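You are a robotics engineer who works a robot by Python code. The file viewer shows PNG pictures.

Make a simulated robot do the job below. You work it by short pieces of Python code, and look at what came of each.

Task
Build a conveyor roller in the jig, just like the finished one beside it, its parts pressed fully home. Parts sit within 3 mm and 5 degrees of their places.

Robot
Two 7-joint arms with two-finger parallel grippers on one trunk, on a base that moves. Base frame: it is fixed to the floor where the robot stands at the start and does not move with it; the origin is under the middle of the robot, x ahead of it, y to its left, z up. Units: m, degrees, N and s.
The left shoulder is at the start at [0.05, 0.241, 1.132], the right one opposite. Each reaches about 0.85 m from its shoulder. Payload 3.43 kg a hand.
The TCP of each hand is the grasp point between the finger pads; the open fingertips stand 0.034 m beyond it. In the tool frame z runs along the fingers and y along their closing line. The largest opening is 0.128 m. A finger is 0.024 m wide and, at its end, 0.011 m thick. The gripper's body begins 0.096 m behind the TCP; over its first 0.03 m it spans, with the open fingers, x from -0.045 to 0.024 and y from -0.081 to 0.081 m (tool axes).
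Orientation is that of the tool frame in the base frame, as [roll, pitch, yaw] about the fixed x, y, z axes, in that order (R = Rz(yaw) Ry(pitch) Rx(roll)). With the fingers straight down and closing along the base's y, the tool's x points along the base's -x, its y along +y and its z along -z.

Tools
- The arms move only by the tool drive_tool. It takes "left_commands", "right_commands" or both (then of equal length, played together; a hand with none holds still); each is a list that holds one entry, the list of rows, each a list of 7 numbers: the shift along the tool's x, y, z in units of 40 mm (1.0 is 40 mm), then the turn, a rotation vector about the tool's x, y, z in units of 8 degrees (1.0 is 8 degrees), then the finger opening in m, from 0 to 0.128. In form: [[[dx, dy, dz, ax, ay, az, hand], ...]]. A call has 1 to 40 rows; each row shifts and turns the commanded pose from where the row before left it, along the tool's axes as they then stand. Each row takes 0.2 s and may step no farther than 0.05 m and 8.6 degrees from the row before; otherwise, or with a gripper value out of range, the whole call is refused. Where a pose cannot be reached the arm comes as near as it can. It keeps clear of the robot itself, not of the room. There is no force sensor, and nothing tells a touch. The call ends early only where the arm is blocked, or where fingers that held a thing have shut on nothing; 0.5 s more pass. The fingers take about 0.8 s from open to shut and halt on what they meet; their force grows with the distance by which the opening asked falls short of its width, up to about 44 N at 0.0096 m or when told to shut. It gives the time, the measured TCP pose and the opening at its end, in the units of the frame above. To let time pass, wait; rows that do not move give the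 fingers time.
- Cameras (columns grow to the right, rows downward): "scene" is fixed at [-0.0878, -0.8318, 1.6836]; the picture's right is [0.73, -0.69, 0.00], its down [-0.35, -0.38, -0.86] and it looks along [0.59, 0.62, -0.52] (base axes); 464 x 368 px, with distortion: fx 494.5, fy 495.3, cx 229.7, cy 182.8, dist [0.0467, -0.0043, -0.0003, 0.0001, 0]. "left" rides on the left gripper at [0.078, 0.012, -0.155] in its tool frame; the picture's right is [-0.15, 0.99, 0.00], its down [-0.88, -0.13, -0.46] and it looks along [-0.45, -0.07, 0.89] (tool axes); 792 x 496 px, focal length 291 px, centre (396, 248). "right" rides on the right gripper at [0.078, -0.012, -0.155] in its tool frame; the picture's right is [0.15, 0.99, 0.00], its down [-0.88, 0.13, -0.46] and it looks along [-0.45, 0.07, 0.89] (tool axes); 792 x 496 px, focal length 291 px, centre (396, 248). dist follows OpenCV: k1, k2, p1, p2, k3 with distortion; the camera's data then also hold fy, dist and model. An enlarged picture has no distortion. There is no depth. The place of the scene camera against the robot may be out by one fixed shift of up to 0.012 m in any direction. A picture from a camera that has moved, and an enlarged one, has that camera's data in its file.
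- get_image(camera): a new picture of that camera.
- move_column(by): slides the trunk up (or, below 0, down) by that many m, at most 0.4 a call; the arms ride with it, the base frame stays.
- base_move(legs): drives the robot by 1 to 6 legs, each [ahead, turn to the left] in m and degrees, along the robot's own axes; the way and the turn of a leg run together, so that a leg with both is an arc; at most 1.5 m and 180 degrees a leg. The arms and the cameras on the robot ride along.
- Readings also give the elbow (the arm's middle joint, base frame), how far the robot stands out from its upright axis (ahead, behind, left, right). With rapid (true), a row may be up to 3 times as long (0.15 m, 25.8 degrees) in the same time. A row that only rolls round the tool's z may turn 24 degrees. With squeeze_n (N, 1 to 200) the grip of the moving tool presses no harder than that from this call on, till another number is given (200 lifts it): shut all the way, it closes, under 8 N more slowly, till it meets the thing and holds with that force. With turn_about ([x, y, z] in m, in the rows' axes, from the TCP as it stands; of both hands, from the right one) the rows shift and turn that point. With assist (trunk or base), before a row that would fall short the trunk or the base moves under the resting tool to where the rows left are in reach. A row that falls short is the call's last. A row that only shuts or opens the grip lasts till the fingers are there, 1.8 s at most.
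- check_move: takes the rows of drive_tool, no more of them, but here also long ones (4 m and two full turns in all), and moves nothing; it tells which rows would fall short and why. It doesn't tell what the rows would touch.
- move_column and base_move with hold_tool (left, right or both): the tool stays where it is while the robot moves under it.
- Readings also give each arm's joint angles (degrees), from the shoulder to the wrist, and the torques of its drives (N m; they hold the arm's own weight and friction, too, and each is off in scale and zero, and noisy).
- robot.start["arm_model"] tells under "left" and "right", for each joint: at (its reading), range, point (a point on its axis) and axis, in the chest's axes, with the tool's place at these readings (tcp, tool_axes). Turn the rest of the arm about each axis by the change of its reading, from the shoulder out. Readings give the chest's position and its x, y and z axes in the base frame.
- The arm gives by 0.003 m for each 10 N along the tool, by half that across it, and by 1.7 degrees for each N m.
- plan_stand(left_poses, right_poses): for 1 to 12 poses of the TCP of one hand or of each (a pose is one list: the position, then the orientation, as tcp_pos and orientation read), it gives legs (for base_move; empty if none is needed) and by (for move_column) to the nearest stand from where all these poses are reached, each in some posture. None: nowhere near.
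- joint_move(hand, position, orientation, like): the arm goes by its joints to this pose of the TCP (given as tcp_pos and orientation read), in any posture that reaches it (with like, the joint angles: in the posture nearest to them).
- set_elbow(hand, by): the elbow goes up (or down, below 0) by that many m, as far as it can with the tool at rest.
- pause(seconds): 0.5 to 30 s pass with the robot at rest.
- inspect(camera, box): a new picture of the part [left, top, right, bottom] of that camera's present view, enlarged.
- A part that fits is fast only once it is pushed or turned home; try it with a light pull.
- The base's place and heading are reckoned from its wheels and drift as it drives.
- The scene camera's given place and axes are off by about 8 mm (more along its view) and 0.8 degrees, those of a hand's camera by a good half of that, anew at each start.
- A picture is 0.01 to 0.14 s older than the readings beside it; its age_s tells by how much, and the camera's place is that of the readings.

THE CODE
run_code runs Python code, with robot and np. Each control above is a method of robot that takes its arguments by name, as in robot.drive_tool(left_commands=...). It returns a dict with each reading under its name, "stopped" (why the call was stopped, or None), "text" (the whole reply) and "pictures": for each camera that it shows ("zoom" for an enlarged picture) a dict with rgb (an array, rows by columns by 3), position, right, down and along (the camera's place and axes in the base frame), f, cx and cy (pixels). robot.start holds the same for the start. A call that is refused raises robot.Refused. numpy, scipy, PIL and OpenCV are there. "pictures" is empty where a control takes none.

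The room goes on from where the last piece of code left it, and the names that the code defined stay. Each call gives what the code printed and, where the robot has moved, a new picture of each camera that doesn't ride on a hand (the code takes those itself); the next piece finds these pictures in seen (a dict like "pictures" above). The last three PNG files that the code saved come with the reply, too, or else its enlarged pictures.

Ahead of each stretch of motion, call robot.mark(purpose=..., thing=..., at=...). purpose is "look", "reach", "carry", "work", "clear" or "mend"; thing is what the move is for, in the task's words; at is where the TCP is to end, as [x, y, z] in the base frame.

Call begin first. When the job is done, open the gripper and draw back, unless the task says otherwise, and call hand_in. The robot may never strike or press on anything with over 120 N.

Request:
begin()

```text
The code runs in /workdir/runs/start0.
time_s: 0.0
left_tcp_pos: [0.3679, 0.2433, 1.1545]
left_orientation: [-180.0, -0.1, -179.9]
left_opening: 0.1279
left_joint angles: [124.6, 50.8, -84.0, 103.4, 121.3, -115.2, 61.1]
left_joint torques: [10.09, -3.71, 4.12, -2.23, 0.05, -0.07, -0.02]
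left_elbow: [0.2227, 0.4669, 1.2528]
right_tcp_pos: [0.3652, -0.0754, 1.081]
right_orientation: [180.0, -0.1, 179.9]
right_opening: 0.128
right_joint angles: [99.4, 23.0, -65.2, 105.5, 107.3, -114.5, 88.2]
right_joint torques: [12.61, -0.29, 5.53, -1.6, -0.01, 0.01, 0.0]
right_elbow: [0.3374, -0.3435, 1.187]
trunk travel left (down, up): [-0.303, 0.098]
robot x, y, heading: [-0.0016, 0.003, -0.1]
stands out: [0.414, 0.28, 0.533, 0.411]
chest position: [-0.0002, 0.0001, 1.131]
chest axes: [[1.0, 0.0, 0.0], [0.0, 1.0, 0.0], [0.0, 0.0, 1.0]]
at 0 s; pictures: scene
```

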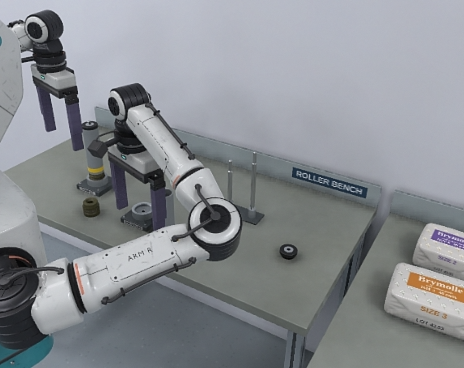

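```python
from PIL import Image
import cv2, json
print({k:v for k,v in robot.start.items() if k not in ('pictures',)})
def save(p,name,scale=1):
    im=Image.fromarray(p['rgb'].astype(np.uint8))
    if scale!=1: im=im.resize((int(im.width*scale),int(im.height*scale)),Image.LANCZOS)
    im.save(name)
L0=robot.get_image(camera='left')['pictures']['left']
R0=robot.get_image(camera='right')['pictures']['right']
S0=robot.get_image(camera='scene')['pictures']['scene']
save(L0,'L0.png',1.5);save(R0,'R0.png',1.5);save(S0,'S0.png',2.5)
for p in (L0,R0,S0): print({k:v for k,v in p.items() if k!='rgb'})
```

```text
{'stopped': None, 'text': 'time_s: 0.0\nleft_tcp_pos: [0.3679, 0.2433, 1.1545]\nleft_orientation: [-180.0, -0.1, -179.9]\nleft_opening: 0.1279\nleft_joint angles: [124.6, 50.8, -84.0, 103.4, 121.3, -115.2, 61.1]\nleft_joint torques: [10.09, -3.71, 4.12, -2.23, 0.05, -0.07, -0.02]\nleft_elbow: [0.2227, 0.4669, 1.2528]\nright_tcp_pos: [0.3652, -0.0754, 1.081]\nright_orientation: [180.0, -0.1, 179.9]\nright_opening: 0.128\nright_joint angles: [99.4, 23.0, -65.2, 105.5, 107.3, -114.5, 88.2]\nright_joint torques: [12.61, -0.29, 5.53, -1.6, -0.01, 0.01, 0.0]\nright_elbow: [0.3374, -0.3435, 1.187]\ntrunk travel left (down, up): [-0.303, 0.098]\nrobot x, y, heading: [-0.0016, 0.003, -0.1]\nstands out: [0.414, 0.28, 0.533, 0.411]\nchest position: [-0.0002, 0.0001, 1.131]\nchest axes: [[1.0, 0.0, 0.0], [0.0, 1.0, 0.0], [0.0, 0.0, 1.0]]', 'time_s': 0.0, 'left_tcp_pos': [0.3679, 0.2433, 1.1545], 'left_orientation': [-180.0, -0.1, -179.9], 'left_opening': 0.1279, 'left_joint angles': [124.6, 50.8, -84.0, 103.4, 121.3, -115.2, 61.1], 'left_joint torques': [10.09, -3.71, 4.12, -2.23, 0.05, -0.07, -0.02], 'left_elbow': [0.2227, 0.4669, 1.2528], 'right_tcp_pos': [0.3652, -0.0754, 1.081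], 'right_orientation': [180.0, -0.1, 179.9], 'right_opening': 0.128, 'right_joint angles': [99.4, 23.0, -65.2, 105.5, 107.3, -114.5, 88.2], 'right_joint torques': [12.61, -0.29, 5.53, -1.6, -0.01, 0.01, 0.0], 'right_elbow': [0.3374, -0.3435, 1.187], 'trunk travel left (down, up)': [-0.303, 0.098], 'robot x, y, heading': [-0.0016, 0.003, -0.1], 'stands out': [0.414, 0.28, 0.533, 0.411], 'chest position': [-0.0002, 0.0001, 1.131], 'chest axes': [[1.0, 0.0, 0.0], [0.0, 1.0, 0.0], [0.0, 0.0, 1.0]], 'arm_model': {'left': {'at': [124.59, 50.83, -84.01, 103.43, 121.34, -115.17, 61.07], 'range': [[-66.0, 170.0], [-23.0, 147.0], [-147.0, 147.0], [2.0, 144.0], [-164.0, 164.0], [-115.0, 115.0], [-172.0, 172.0]], 'point': [[0.05, 0.1767, 0.0], [0.05, 0.2411, 0.0], [0.0984, 0.3133, 0.0333], [0.2227, 0.4689, 0.1216], [0.2776, 0.4051, 0.1719], [0.3672, 0.2438, 0.2588], [0.3672, 0.2437, 0.2038]], 'axis': [[0.0, -1.0, 0.0], [-0.5676, 0.0, 0.8233], [-0.52, -0.7753, -0.3585], [0.6311, -0.0659, -0.7729], [-0.439, 0.7911, -0.4259], [-0.8744, -0.4852, 0.0002], [-0.0002, 0.0008, 1.0]], 'slides': [False, False, False, False, False, False, False], 'tcp': [0.3673, 0.2436, 0.0228], 'tool_axes': [[-1.0, -0.0017, -0.0002], [-0.0017, 1.0, -0.0008], [0.0002, -0.0008, -1.0]]}, 'right': {'at': [99.41, 23.03, -65.2, 105.51, 107.34, -114.48, 88.17], 'range': [[-66.0, 170.0], [-23.0, 147.0], [-147.0, 147.0], [2.0, 144.0], [-164.0, 164.0], [-115.0, 115.0], [-172.0, 172.0]], 'point': [[0.05, -0.1768, 0.0], [0.05, -0.2412, 0.0], [0.1344, -0.2775, 0.014], [0.3371, -0.3457, 0.0561], [0.3588, -0.2615, 0.1013], [0.3647, -0.0759, 0.1858], [0.3647, -0.0759, 0.1308]], 'axis': [[0.0, -1.0, 0.0], [0.1635, 0.0, -0.9865], [0.9079, -0.3912, 0.1505], [-0.3103, -0.3861, 0.8687], [0.0287, 0.9096, 0.4145], [0.9995, -0.0315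, 0.0], [0.0, 0.0001, -1.0]], 'slides': [False, False, False, False, False, False, False], 'tcp': [0.3647, -0.0759, -0.0502], 'tool_axes': [[-1.0, -0.0004, 0.0], [-0.0004, 1.0, 0.0001], [0.0, 0.0001, -1.0]]}}}
{'position': array([0.2893, 0.2549, 1.3097]), 'right': array([0.1448, 0.9895, 0.0016]), 'down': array([ 0.8802, -0.1296,  0.4567]), 'along': array([ 0.452 , -0.0647, -0.8897]), 'f': 291.4, 'cx': 396.0, 'cy': 248.0, 'age_s': 0.097}
{'position': array([ 0.2865, -0.0863,  1.236 ]), 'right': array([-0.1467,  0.9892, -0.0012]), 'down': array([0.88  , 0.1311, 0.4564]), 'along': array([ 0.4517,  0.0659, -0.8897]), 'f': 291.4, 'cx': 396.0, 'cy': 248.0, 'age_s': 0.097}
{'position': array([-0.0878, -0.8318,  1.6836]), 'right': array([ 0.7281, -0.6855,  0.    ]), 'down': array([-0.3544, -0.3764, -0.856 ]), 'along': array([ 0.5868,  0.6233, -0.517 ]), 'f': 494.5, 'cx': 229.7, 'cy': 182.8, 'fy': 495.3, 'dist': array([ 0.0467, -0.0043, -0.0003,  0.0001,  0.    ]), 'model': 'radial', 'age_s': 0.095}
at 0 s; pictures: L0.png, R0.png, S0.png
```

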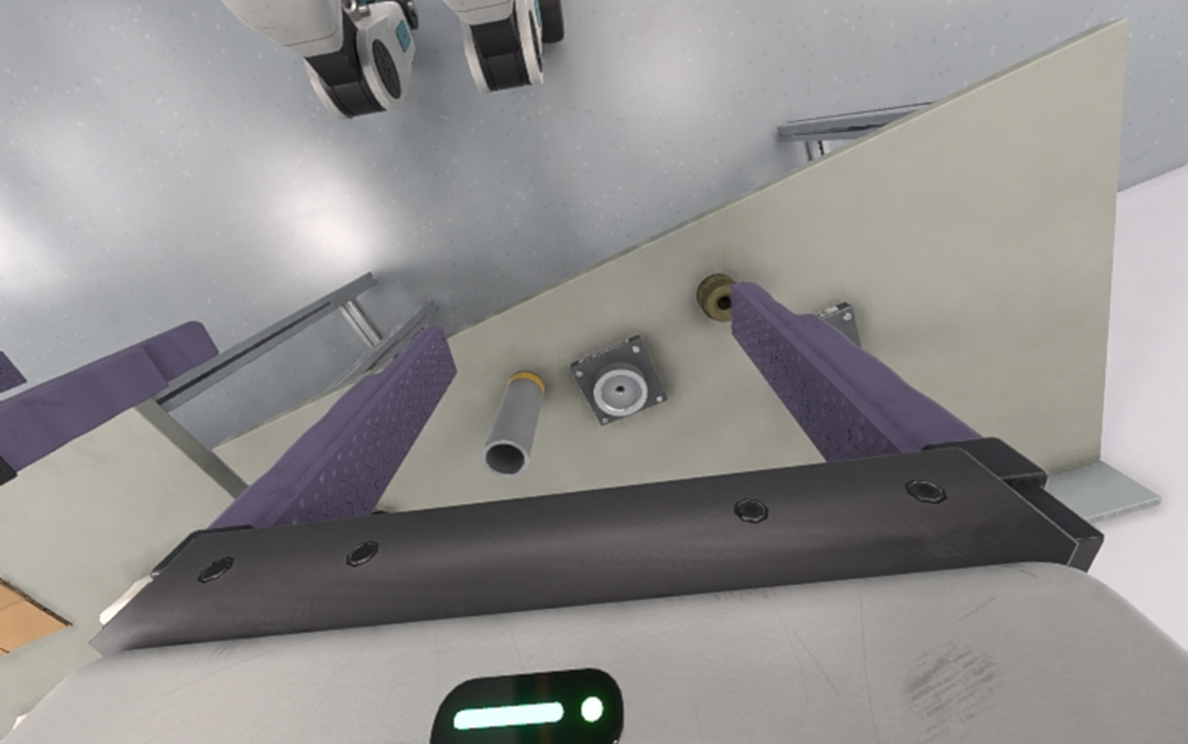

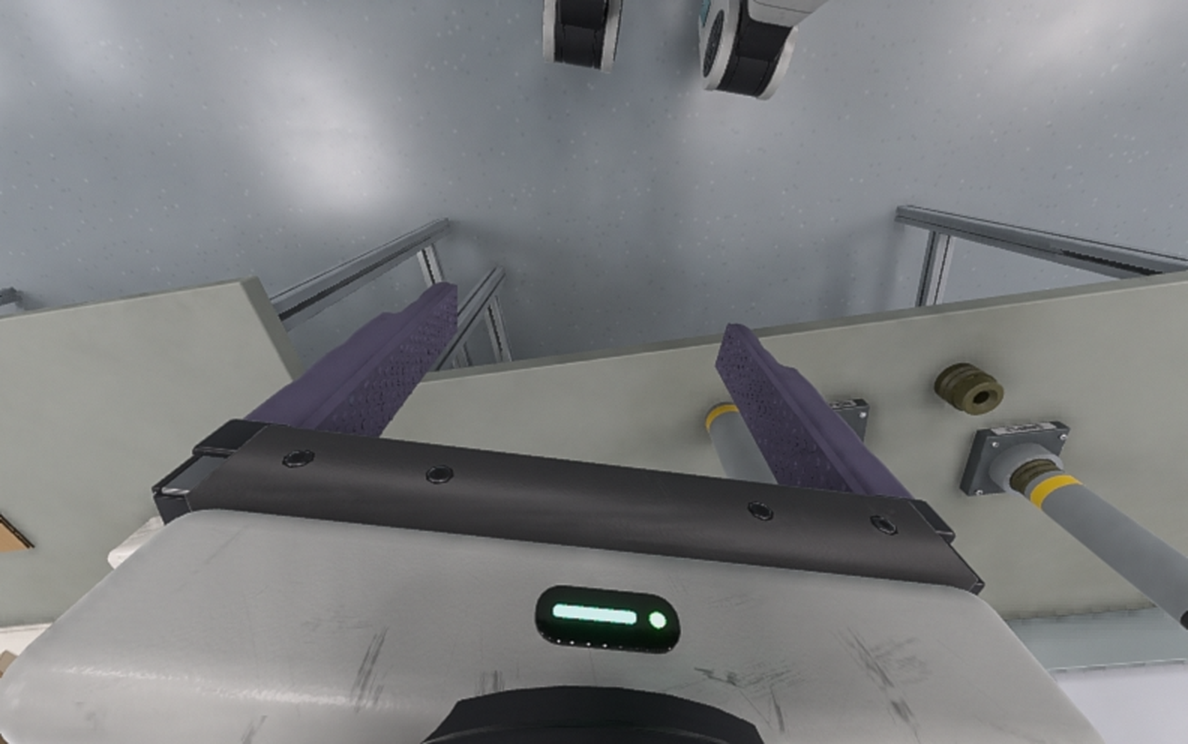

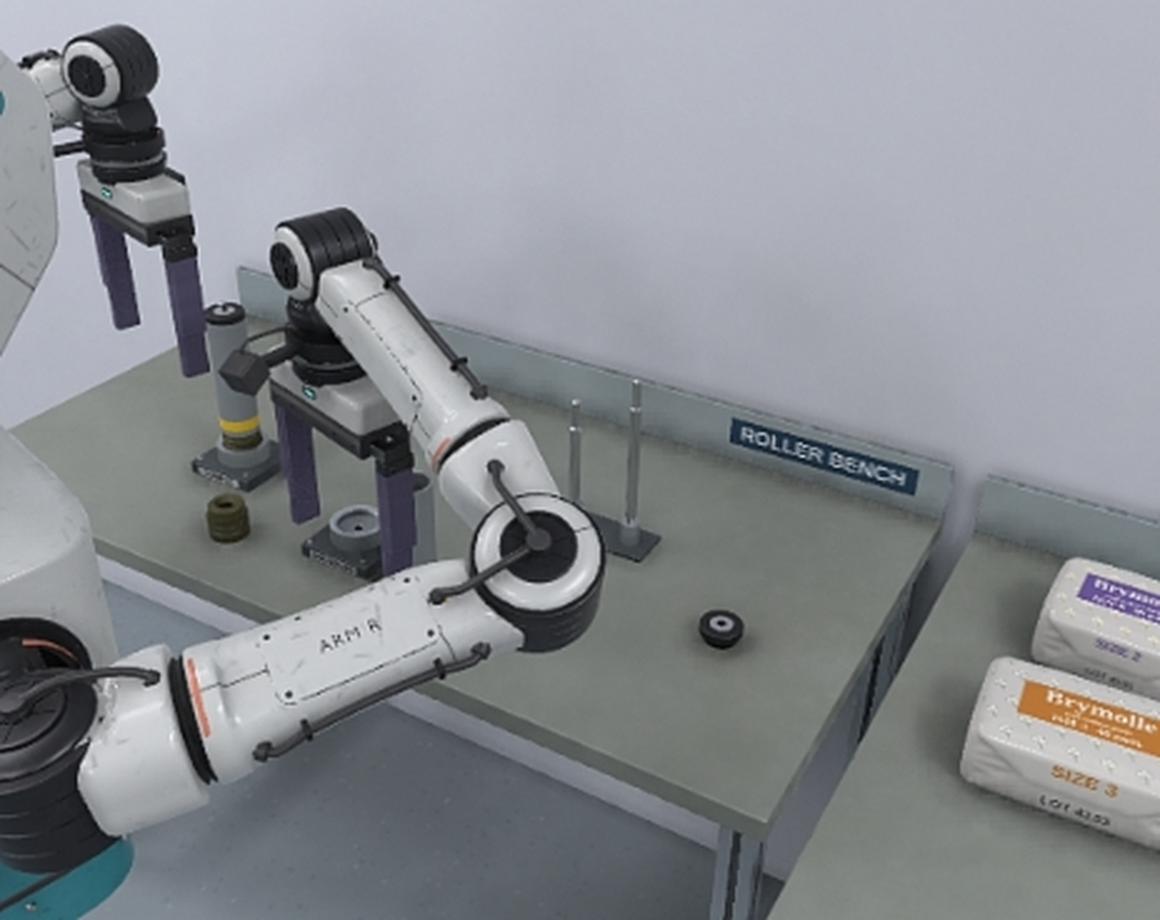

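```python
def zoom(cam,box,name=None):
    r=robot.inspect(camera=cam,box=list(box)); p=r['pictures']['zoom']
    if name: save(p,name)
    return p
Z1=zoom('scene',[55,110,135,225],'z1.png')
Z2=zoom('scene',[205,140,305,270],'z2.png')
Z3=zoom('scene',[110,175,190,245],'z3.png')
for p in (Z1,Z2,Z3): print(p['rgb'].shape,{k:v for k,v in p.items() if k!='rgb'})
```

```text
(374, 464, 3) {'position': array([-0.0878, -0.8318,  1.6836]), 'right': array([ 0.7281, -0.6855,  0.    ]), 'down': array([-0.3544, -0.3764, -0.856 ]), 'along': array([ 0.5868,  0.6233, -0.517 ]), 'f': 1614.4, 'cx': 669.7, 'cy': 236.4, 'age_s': 0.095}
(374, 464, 3) {'position': array([-0.0878, -0.8318,  1.6836]), 'right': array([ 0.7281, -0.6855,  0.    ]), 'down': array([-0.3544, -0.3764, -0.856 ]), 'along': array([ 0.5868,  0.6233, -0.517 ]), 'f': 1425.6, 'cx': 159.1, 'cy': 122.9, 'age_s': 0.095}
(374, 464, 3) {'position': array([-0.0878, -0.8318,  1.6836]), 'right': array([ 0.7281, -0.6855,  0.    ]), 'down': array([-0.3544, -0.3764, -0.856 ]), 'along': array([ 0.5868,  0.6233, -0.517 ]), 'f': 2648.4, 'cx': 658.0, 'cy': 41.4, 'age_s': 0.095}
at 0 s; pictures: z1.png, z2.png, z3.png
```

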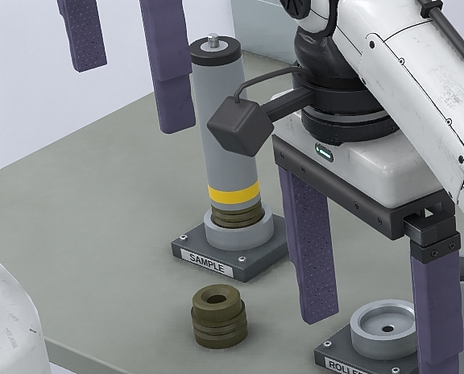

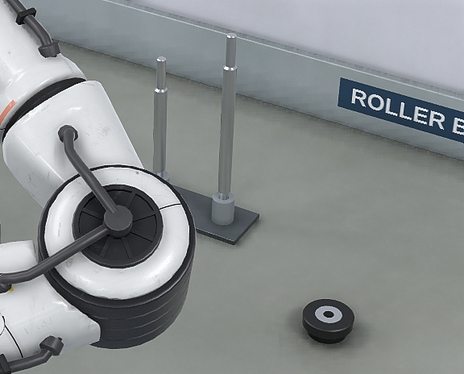

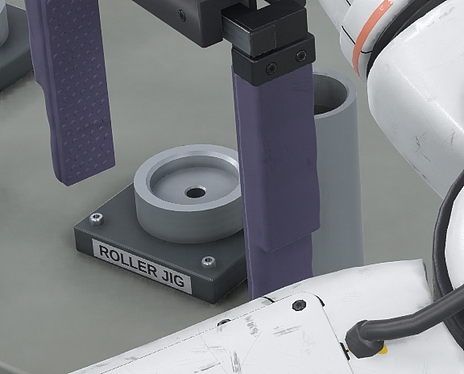

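```python
def zoom(cam,box,name=None,scale=2):
    r=robot.inspect(camera=cam,box=list(box)); p=r['pictures']['zoom']
    if name: save(p,name,scale)
    return p
Z1=zoom('scene',[65,110,125,158],'z1.png')
Z2=zoom('scene',[65,155,125,203],'z2.png')
Z3=zoom('scene',[70,190,114,225],'z3.png')
for p in (Z1,Z2,Z3): print(p['rgb'].shape,{k:v for k,v in p.items() if k in('f','cx','cy')})
```

```text
(374, 464, 3) {'f': 3858.7, 'cx': 1278.6, 'cy': 565.5}
(374, 464, 3) {'f': 3863.2, 'cx': 1280.1, 'cy': 216.1}
(374, 464, 3) {'f': 5266.4, 'cx': 1692.6, 'cy': -75.3}
at 0 s; pictures: z1.png, z2.png, z3.png
```

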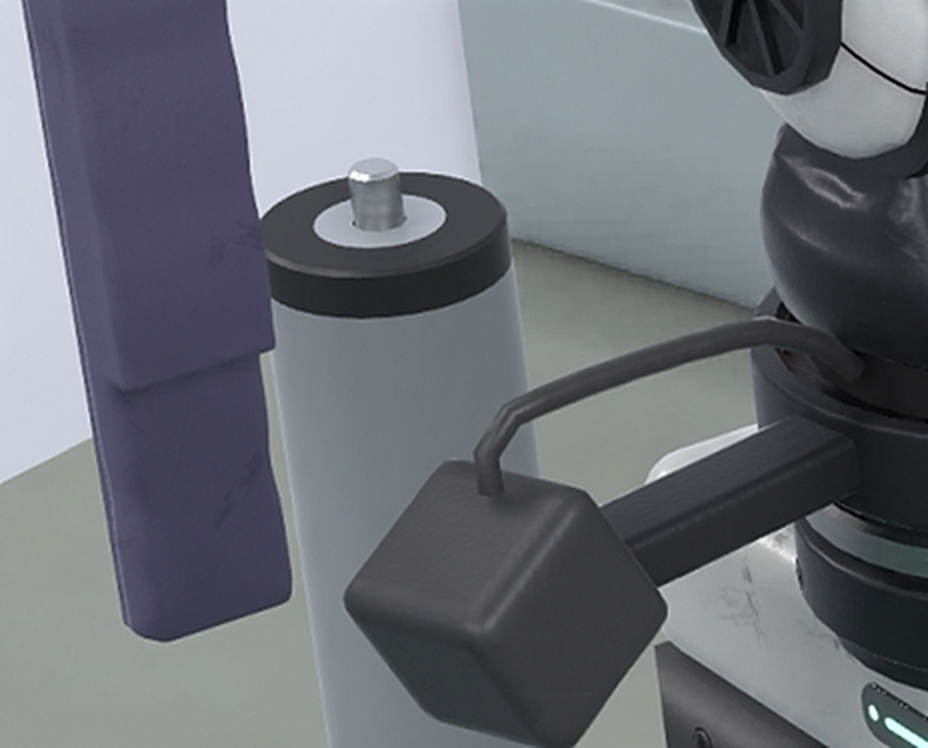

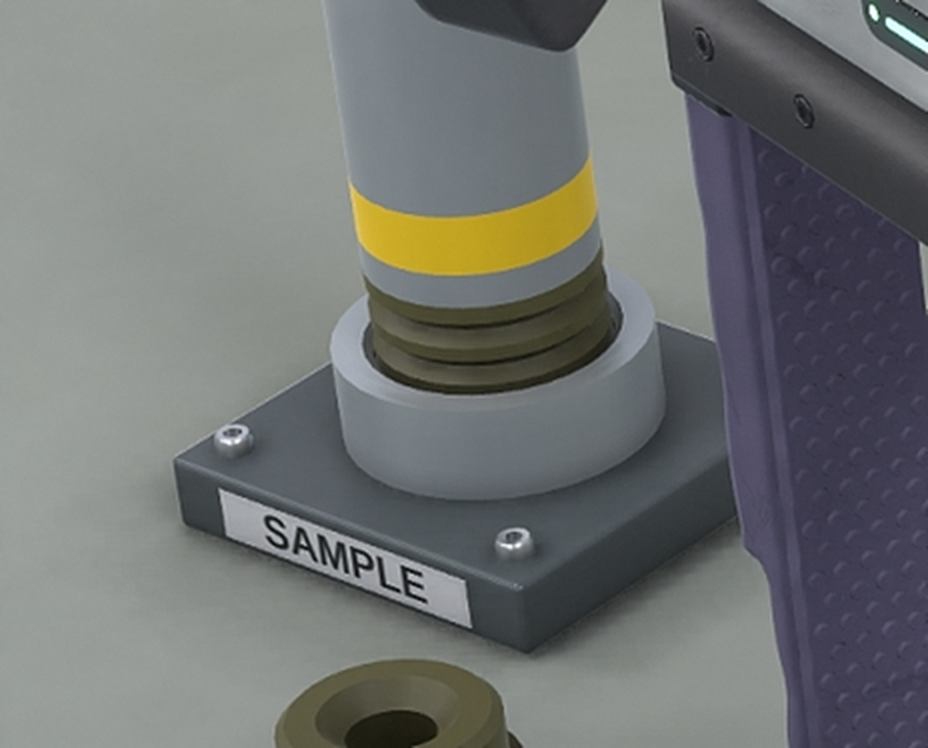

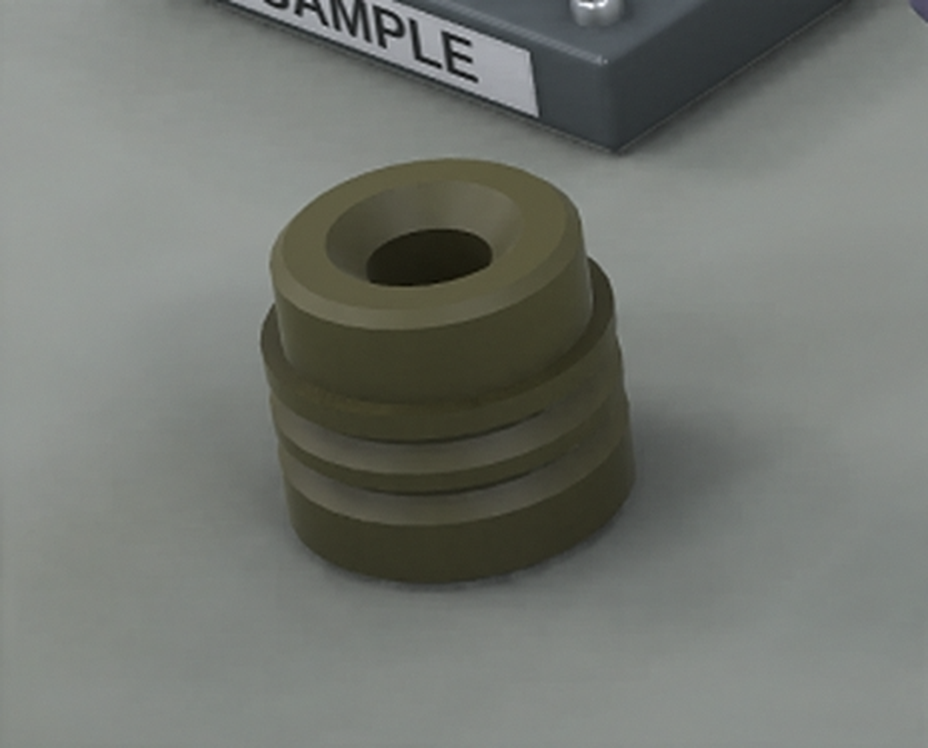

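```python
ZL1=zoom('left',[310,210,460,325],'z1.png',1.5)
ZL2=zoom('left',[440,160,572,243],'z2.png',1.5)
ZR1=zoom('right',[610,230,792,420],'z3.png',1.5)
for p in (ZL1,ZL2,ZR1): print(p['rgb'].shape,{k:v for k,v in p.items() if k in('f','cx','cy')})
```

```text
(496, 792, 3) {'f': 1256.9, 'cx': 443.4, 'cy': 163.9}
(496, 792, 3) {'f': 1741.5, 'cx': -261.3, 'cy': 525.9}
(496, 792, 3) {'f': 760.7, 'cx': -241.8, 'cy': 47.0}
at 0 s; pictures: z1.png, z2.png, z3.png
```

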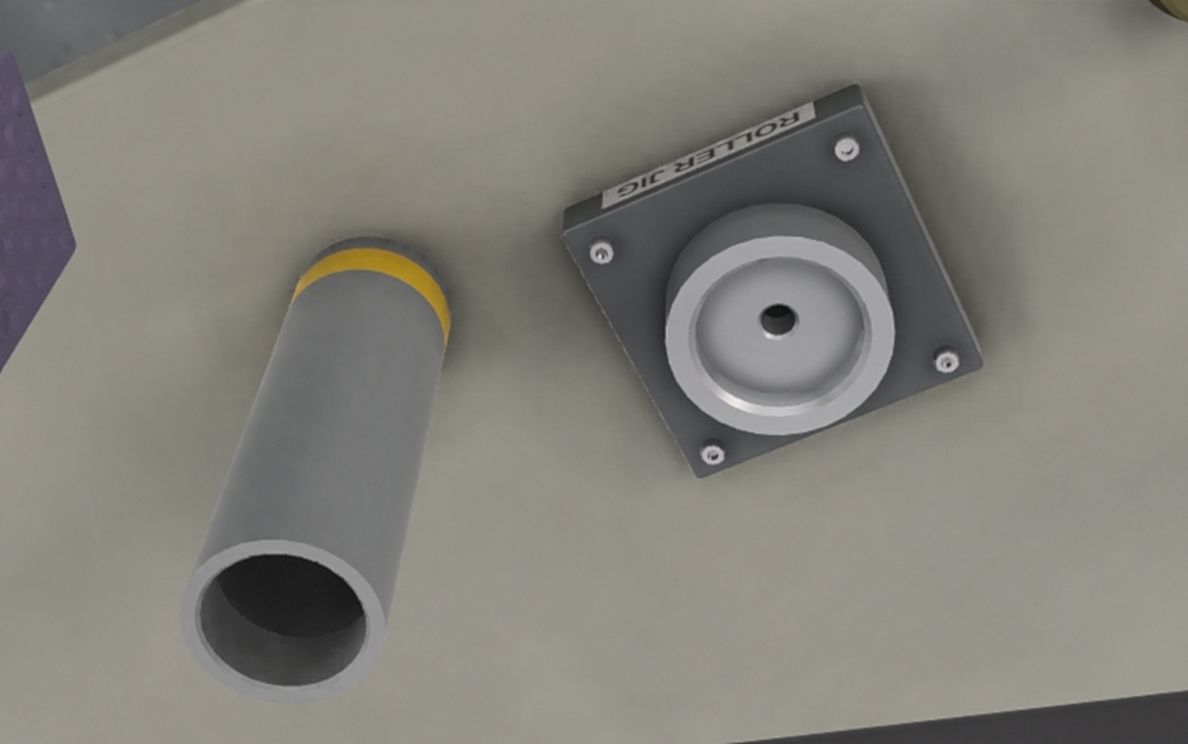

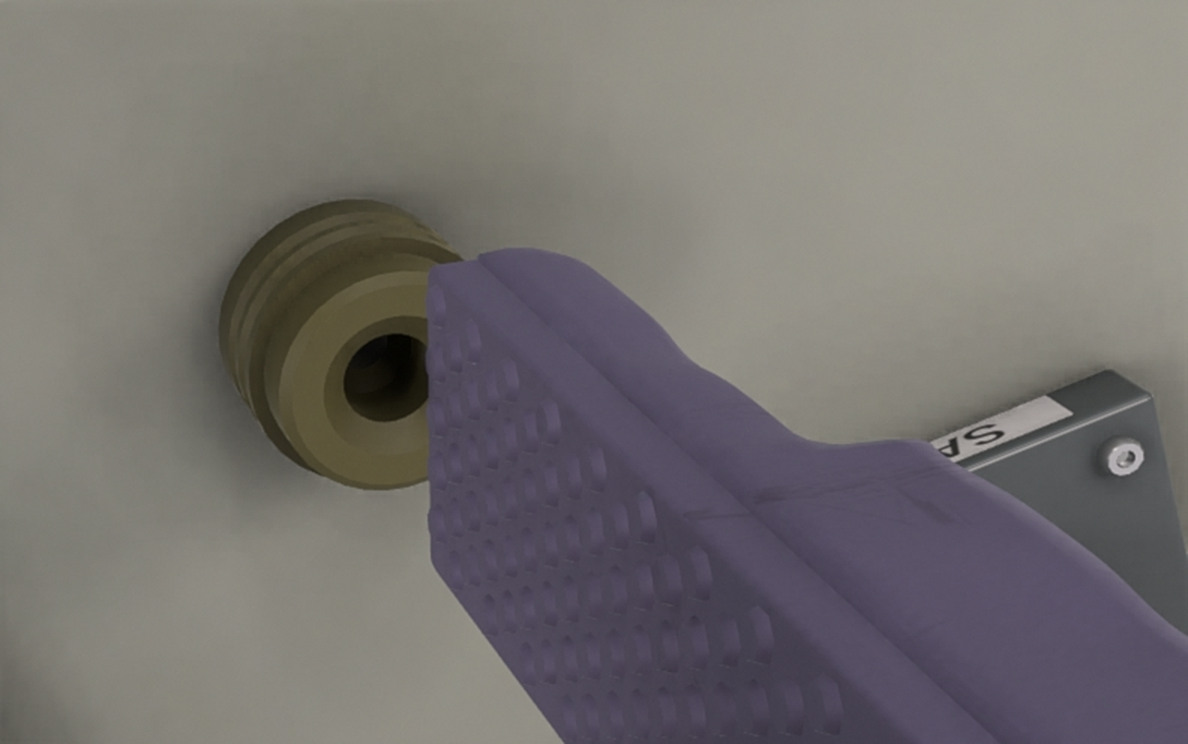

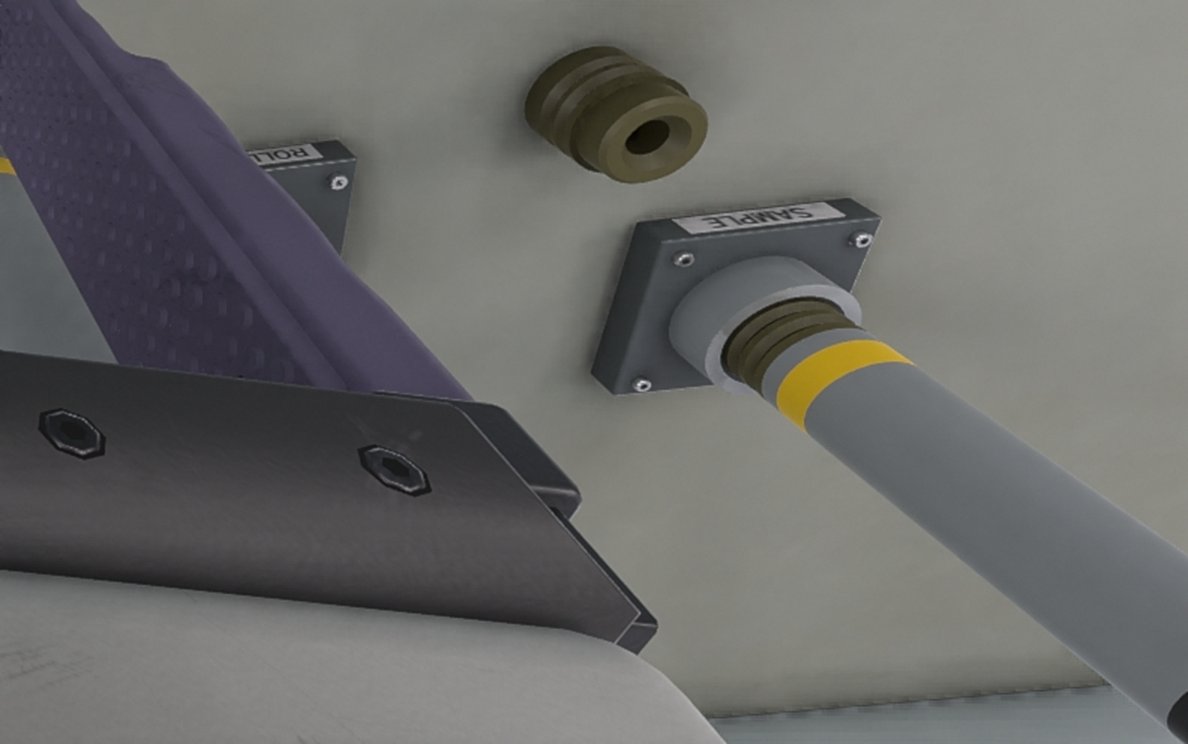

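```python
from scipy.spatial.transform import Rotation as Rot
from scipy.optimize import least_squares
np.set_printoptions(precision=4,suppress=True,linewidth=160)
def ray(p,u,v):
    if 'dist' in p:
        K=np.array([[p['f'],0,p['cx']],[0,p['fy'],p['cy']],[0,0,1]])
        xy=cv2.undistortPoints(np.array([[[u,v]]],float),K,np.array(p['dist']))[0,0]
    else: xy=np.array([(u-p['cx'])/p['f'],(v-p['cy'])/p['f']])
    d=xy[0]*p['right']+xy[1]*p['down']+p['along']
    return np.array(p['position']),d/np.linalg.norm(d)
def tri(rays):
    A=np.zeros((3,3));b=np.zeros(3)
    for o,d in rays:
        M=np.eye(3)-np.outer(d,d);A+=M;b+=M@o
    x=np.linalg.solve(A,b)
    return x,[np.linalg.norm((np.eye(3)-np.outer(d,d))@(x-o)) for o,d in rays]
def onz(p,u,v,z):
    o,d=ray(p,u,v);return o+d*(z-o[2])/d[2]
def proj(p,X):
    X=np.atleast_2d(X)-p['position']
    x=X@p['right'];y=X@p['down'];z=X@p['along']
    x=x/z;y=y/z
    if 'dist' in p:
        k1,k2,p1,p2,k3=p['dist'];r2=x*x+y*y;s=1+k1*r2+k2*r2*r2
        x,y=x*s+2*p1*x*y+p2*(r2+2*x*x),y*s+p1*(r2+2*y*y)+2*p2*x*y
    return np.stack([p['f']*x+p['cx'],p.get('fy',p['f'])*y+p['cy']],1)
print('hub top',tri([ray(Z3,424/2,235/2),ray(ZL2,390/1.5,387/1.5),ray(ZR1,654/1.5,139/1.5)]))
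print('hub top L-S',tri([ray(Z3,424/2,235/2),ray(ZL2,390/1.5,387/1.5)]))
print('hub top L-R',tri([ray(ZR1,654/1.5,139/1.5),ray(ZL2,390/1.5,387/1.5)]))
print('sample screw FL',tri([ray(Z2,232/2,432/2),ray(ZL2,1125/1.5,458/1.5),ray(ZR1,863/1.5,241/1.5)]))
print('sample screw FR',tri([ray(Z2,514/2,536/2),ray(ZR1,685/1.5,260/1.5)]))
print('sample corner FR bottom',tri([ray(Z2,528/2,653/2),ray(ZR1,636/1.5,222/1.5)]))
print('sample corner FL bottom',tri([ray(Z2,184/2,524/2),ray(ZR1,850/1.5,198/1.5),ray(ZL2,1110/1.5,370/1.5)]))
```

```text
hub top (array([0.4652, 0.3729, 0.8434]), [np.float64(0.01459391017481435), np.float64(0.004253599239971462), np.float64(0.016975452092509943)])
hub top L-S (array([0.462 , 0.3721, 0.8602]), [np.float64(0.003959674650360192), np.float64(0.00395967465036032)])
hub top L-R (array([0.4739, 0.3858, 0.81  ]), [np.float64(0.002703772242778318), np.float64(0.0027037722427782442)])
sample screw FL (array([0.5109, 0.5235, 0.8208]), [np.float64(0.016417333973884875), np.float64(0.003893411442371412), np.float64(0.017840599399115857)])
sample screw FR (array([0.4235, 0.2137, 0.9917]), [np.float64(0.002289667504196909), np.float64(0.0022896675041969112)])
sample corner FR bottom (array([0.438 , 0.2456, 0.9469]), [np.float64(0.0021897280485252265), np.float64(0.0021897280485251545)])
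sample corner FL bottom (array([0.4992, 0.5287, 0.8013]), [np.float64(0.015628781681661676), np.float64(0.017581727426821576), np.float64(0.003839703553334919)])
at 0 s; pictures: none, as the robot has not moved
```

```python
V={}
POSE={'left':0,'right':0}
def shot(cam,box,name,scale=None):
    if box is None: p=robot.get_image(camera=cam)['pictures'][cam]
    else: p=robot.inspect(camera=cam,box=[int(round(b)) for b in box])['pictures']['zoom']
    p=dict(p);p['cam']=cam;p['pose']=(cam,POSE.get(cam,0));V[name]=p
    if scale: save(p,name+'.png',scale)
    return p
for n,p,c in (('s_samptop',Z1,'scene'),('s_sampbot',Z2,'scene'),('s_hub',Z3,'scene'),('l0_jig',ZL1,'left'),('l0_hub',ZL2,'left'),('r0_samp',ZR1,'right'),('L0',L0,'left'),('R0',R0,'right'),('S0',S0,'scene')):
    p=dict(p);p['cam']=c;p['pose']=(c,0);V[n]=p
shot('scene',[205,145,281,206],'s_shafttop',2)
shot('scene',[215,180,291,241],'s_shaftbot',2)
shot('scene',[265,232,313,270],'s_cap',2)
```

```text
at 0 s; pictures: s_shafttop.png, s_shaftbot.png, s_cap.png
```

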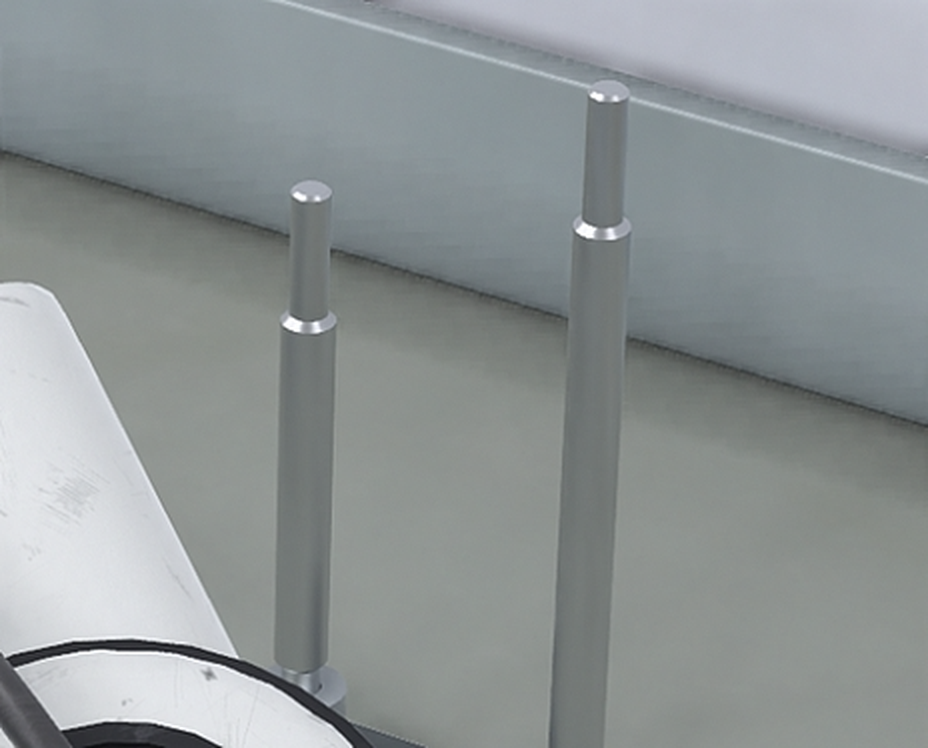

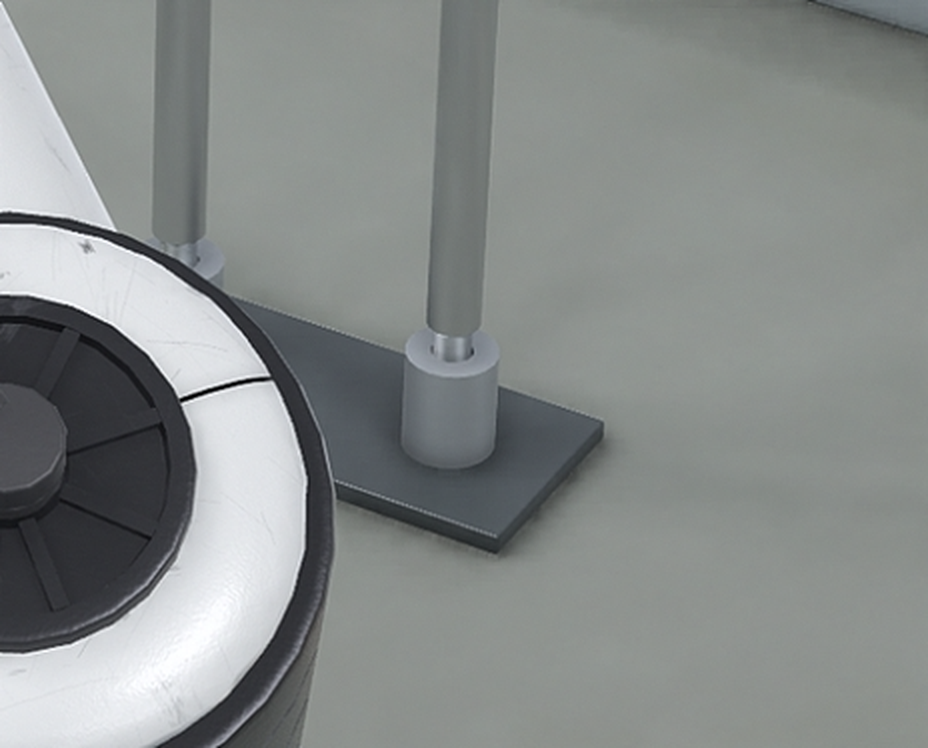

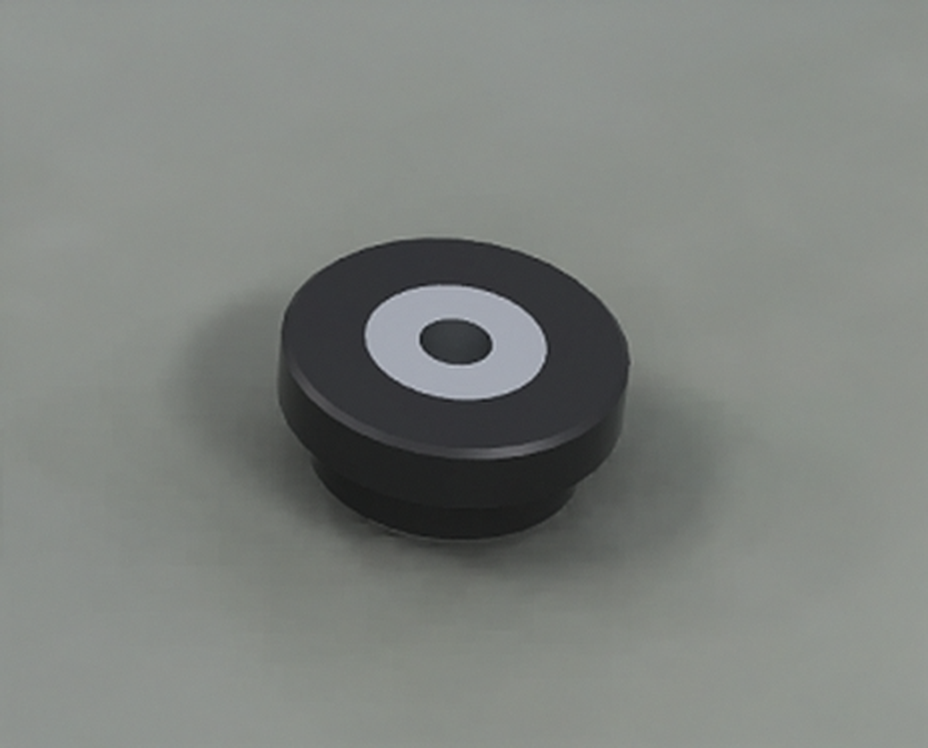

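```python
shot('scene',[30,105,106,166],'s_lf',2)
shot('scene',[110,180,186,241],'s_jig',2)
shot('left',[200,280,332,363],'l0_x',1.5)
def Rof(o): return Rot.from_euler('xyz',o,degrees=True).as_matrix()
for h,v in (('left','s_lf'),('right','s_jig')):
    p=np.array(robot.start[h+'_tcp_pos']);R=Rof(robot.start[h+'_orientation'])
    for sy in (1,-1):
        for sx in (1,-1):
            for yy in (0.064,0.075):
                print(h,sx,sy*yy,proj(V[v],p+R@np.array([sx*0.012,sy*yy,0.034]))*2)
```

```text
left 1 0.064 [[232.5431 450.4094]]
left 1 0.075 [[208.2204 433.2835]]
left -1 0.064 [[340.237  415.4851]]
left -1 0.075 [[315.6074 398.7344]]
left 1 -0.064 [[536.2873 664.2794]]
left 1 -0.075 [[564.312 684.012]]
left -1 -0.064 [[647.5651 624.5017]]
left -1 -0.075 [[675.8974 643.7708]]
right 1 0.064 [[133.1861 474.6856]]
right 1 0.075 [[100.2254 449.2462]]
right -1 0.064 [[245.2209 423.1325]]
right -1 0.075 [[211.9876 398.3289]]
right 1 -0.064 [[549.3809 795.9085]]
right 1 -0.075 [[588.2132 825.8796]]
right -1 -0.064 [[664.4092 735.9931]]
right -1 -0.075 [[703.4784 765.1523]]
at 0 s; pictures: s_lf.png, s_jig.png, l0_x.png
```

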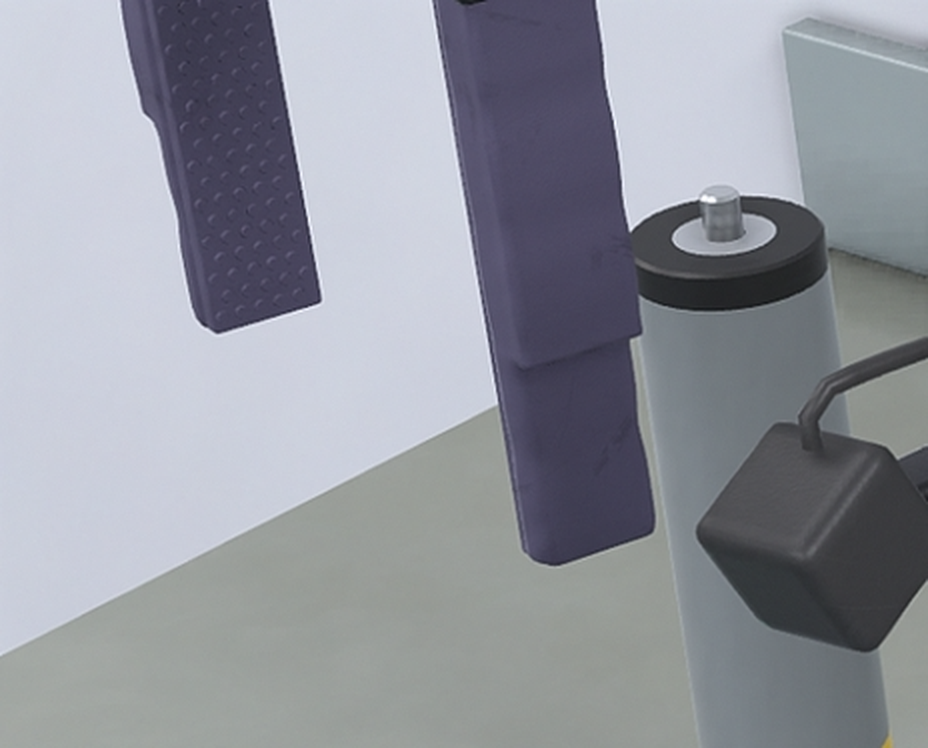

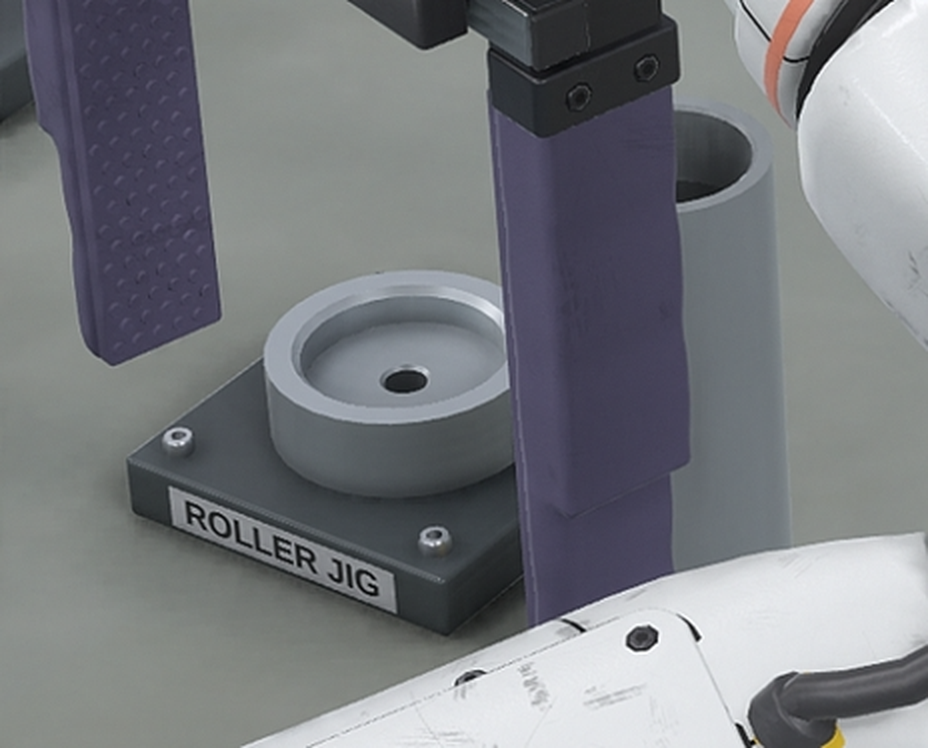

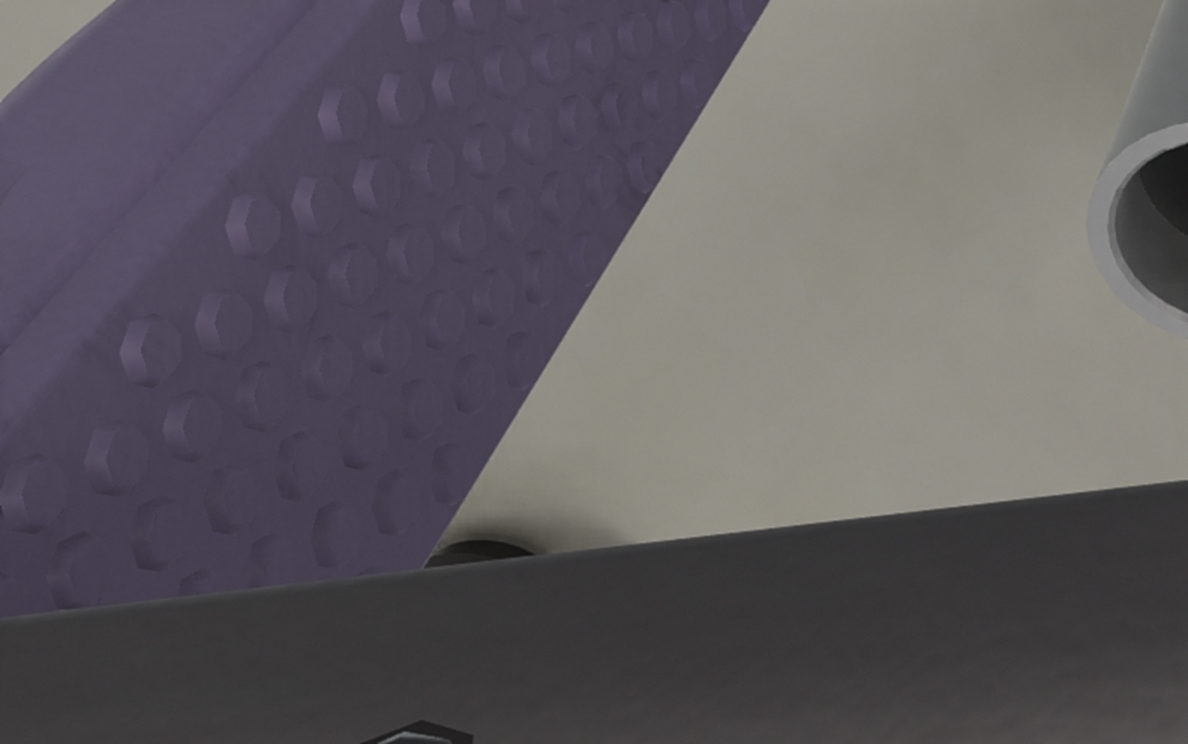

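```python
a=shot('left',[240,195,372,278],'l0_f1');b=shot('left',[440,165,572,248],'l0_f2')
c=shot('right',[230,170,362,253],'r0_f1');d=shot('right',[430,195,562,278],'r0_f2')
Image.fromarray(np.vstack([a['rgb'],b['rgb']])).save('a.png');Image.fromarray(np.vstack([c['rgb'],d['rgb']])).save('b.png')
for h,vs in (('left',('l0_f1','l0_f2')),('right',('r0_f1','r0_f2'))):
    p=np.array(robot.start[h+'_tcp_pos']);R=Rof(robot.start[h+'_orientation'])
    for sy,v in zip((-1,1),vs):
        for sx in (1,-1):
            print(h,sx,sy,proj(V[v],p+R@np.array([sx*0.012,sy*0.064,0.034]))+[0,496*(sy>0)])
```

```text
left 1 -1 [[372.9907 163.1319]]
left -1 -1 [[430.0696 342.4715]]
left 1 1 [[284.9142 681.8832]]
left -1 1 [[285.7883 876.8033]]
right 1 -1 [[438.659  156.0352]]
right -1 -1 [[437.8398 351.1555]]
right 1 1 [[351.5181 661.1442]]
right -1 1 [[294.4472 840.4336]]
at 0 s; pictures: a.png, b.png
```

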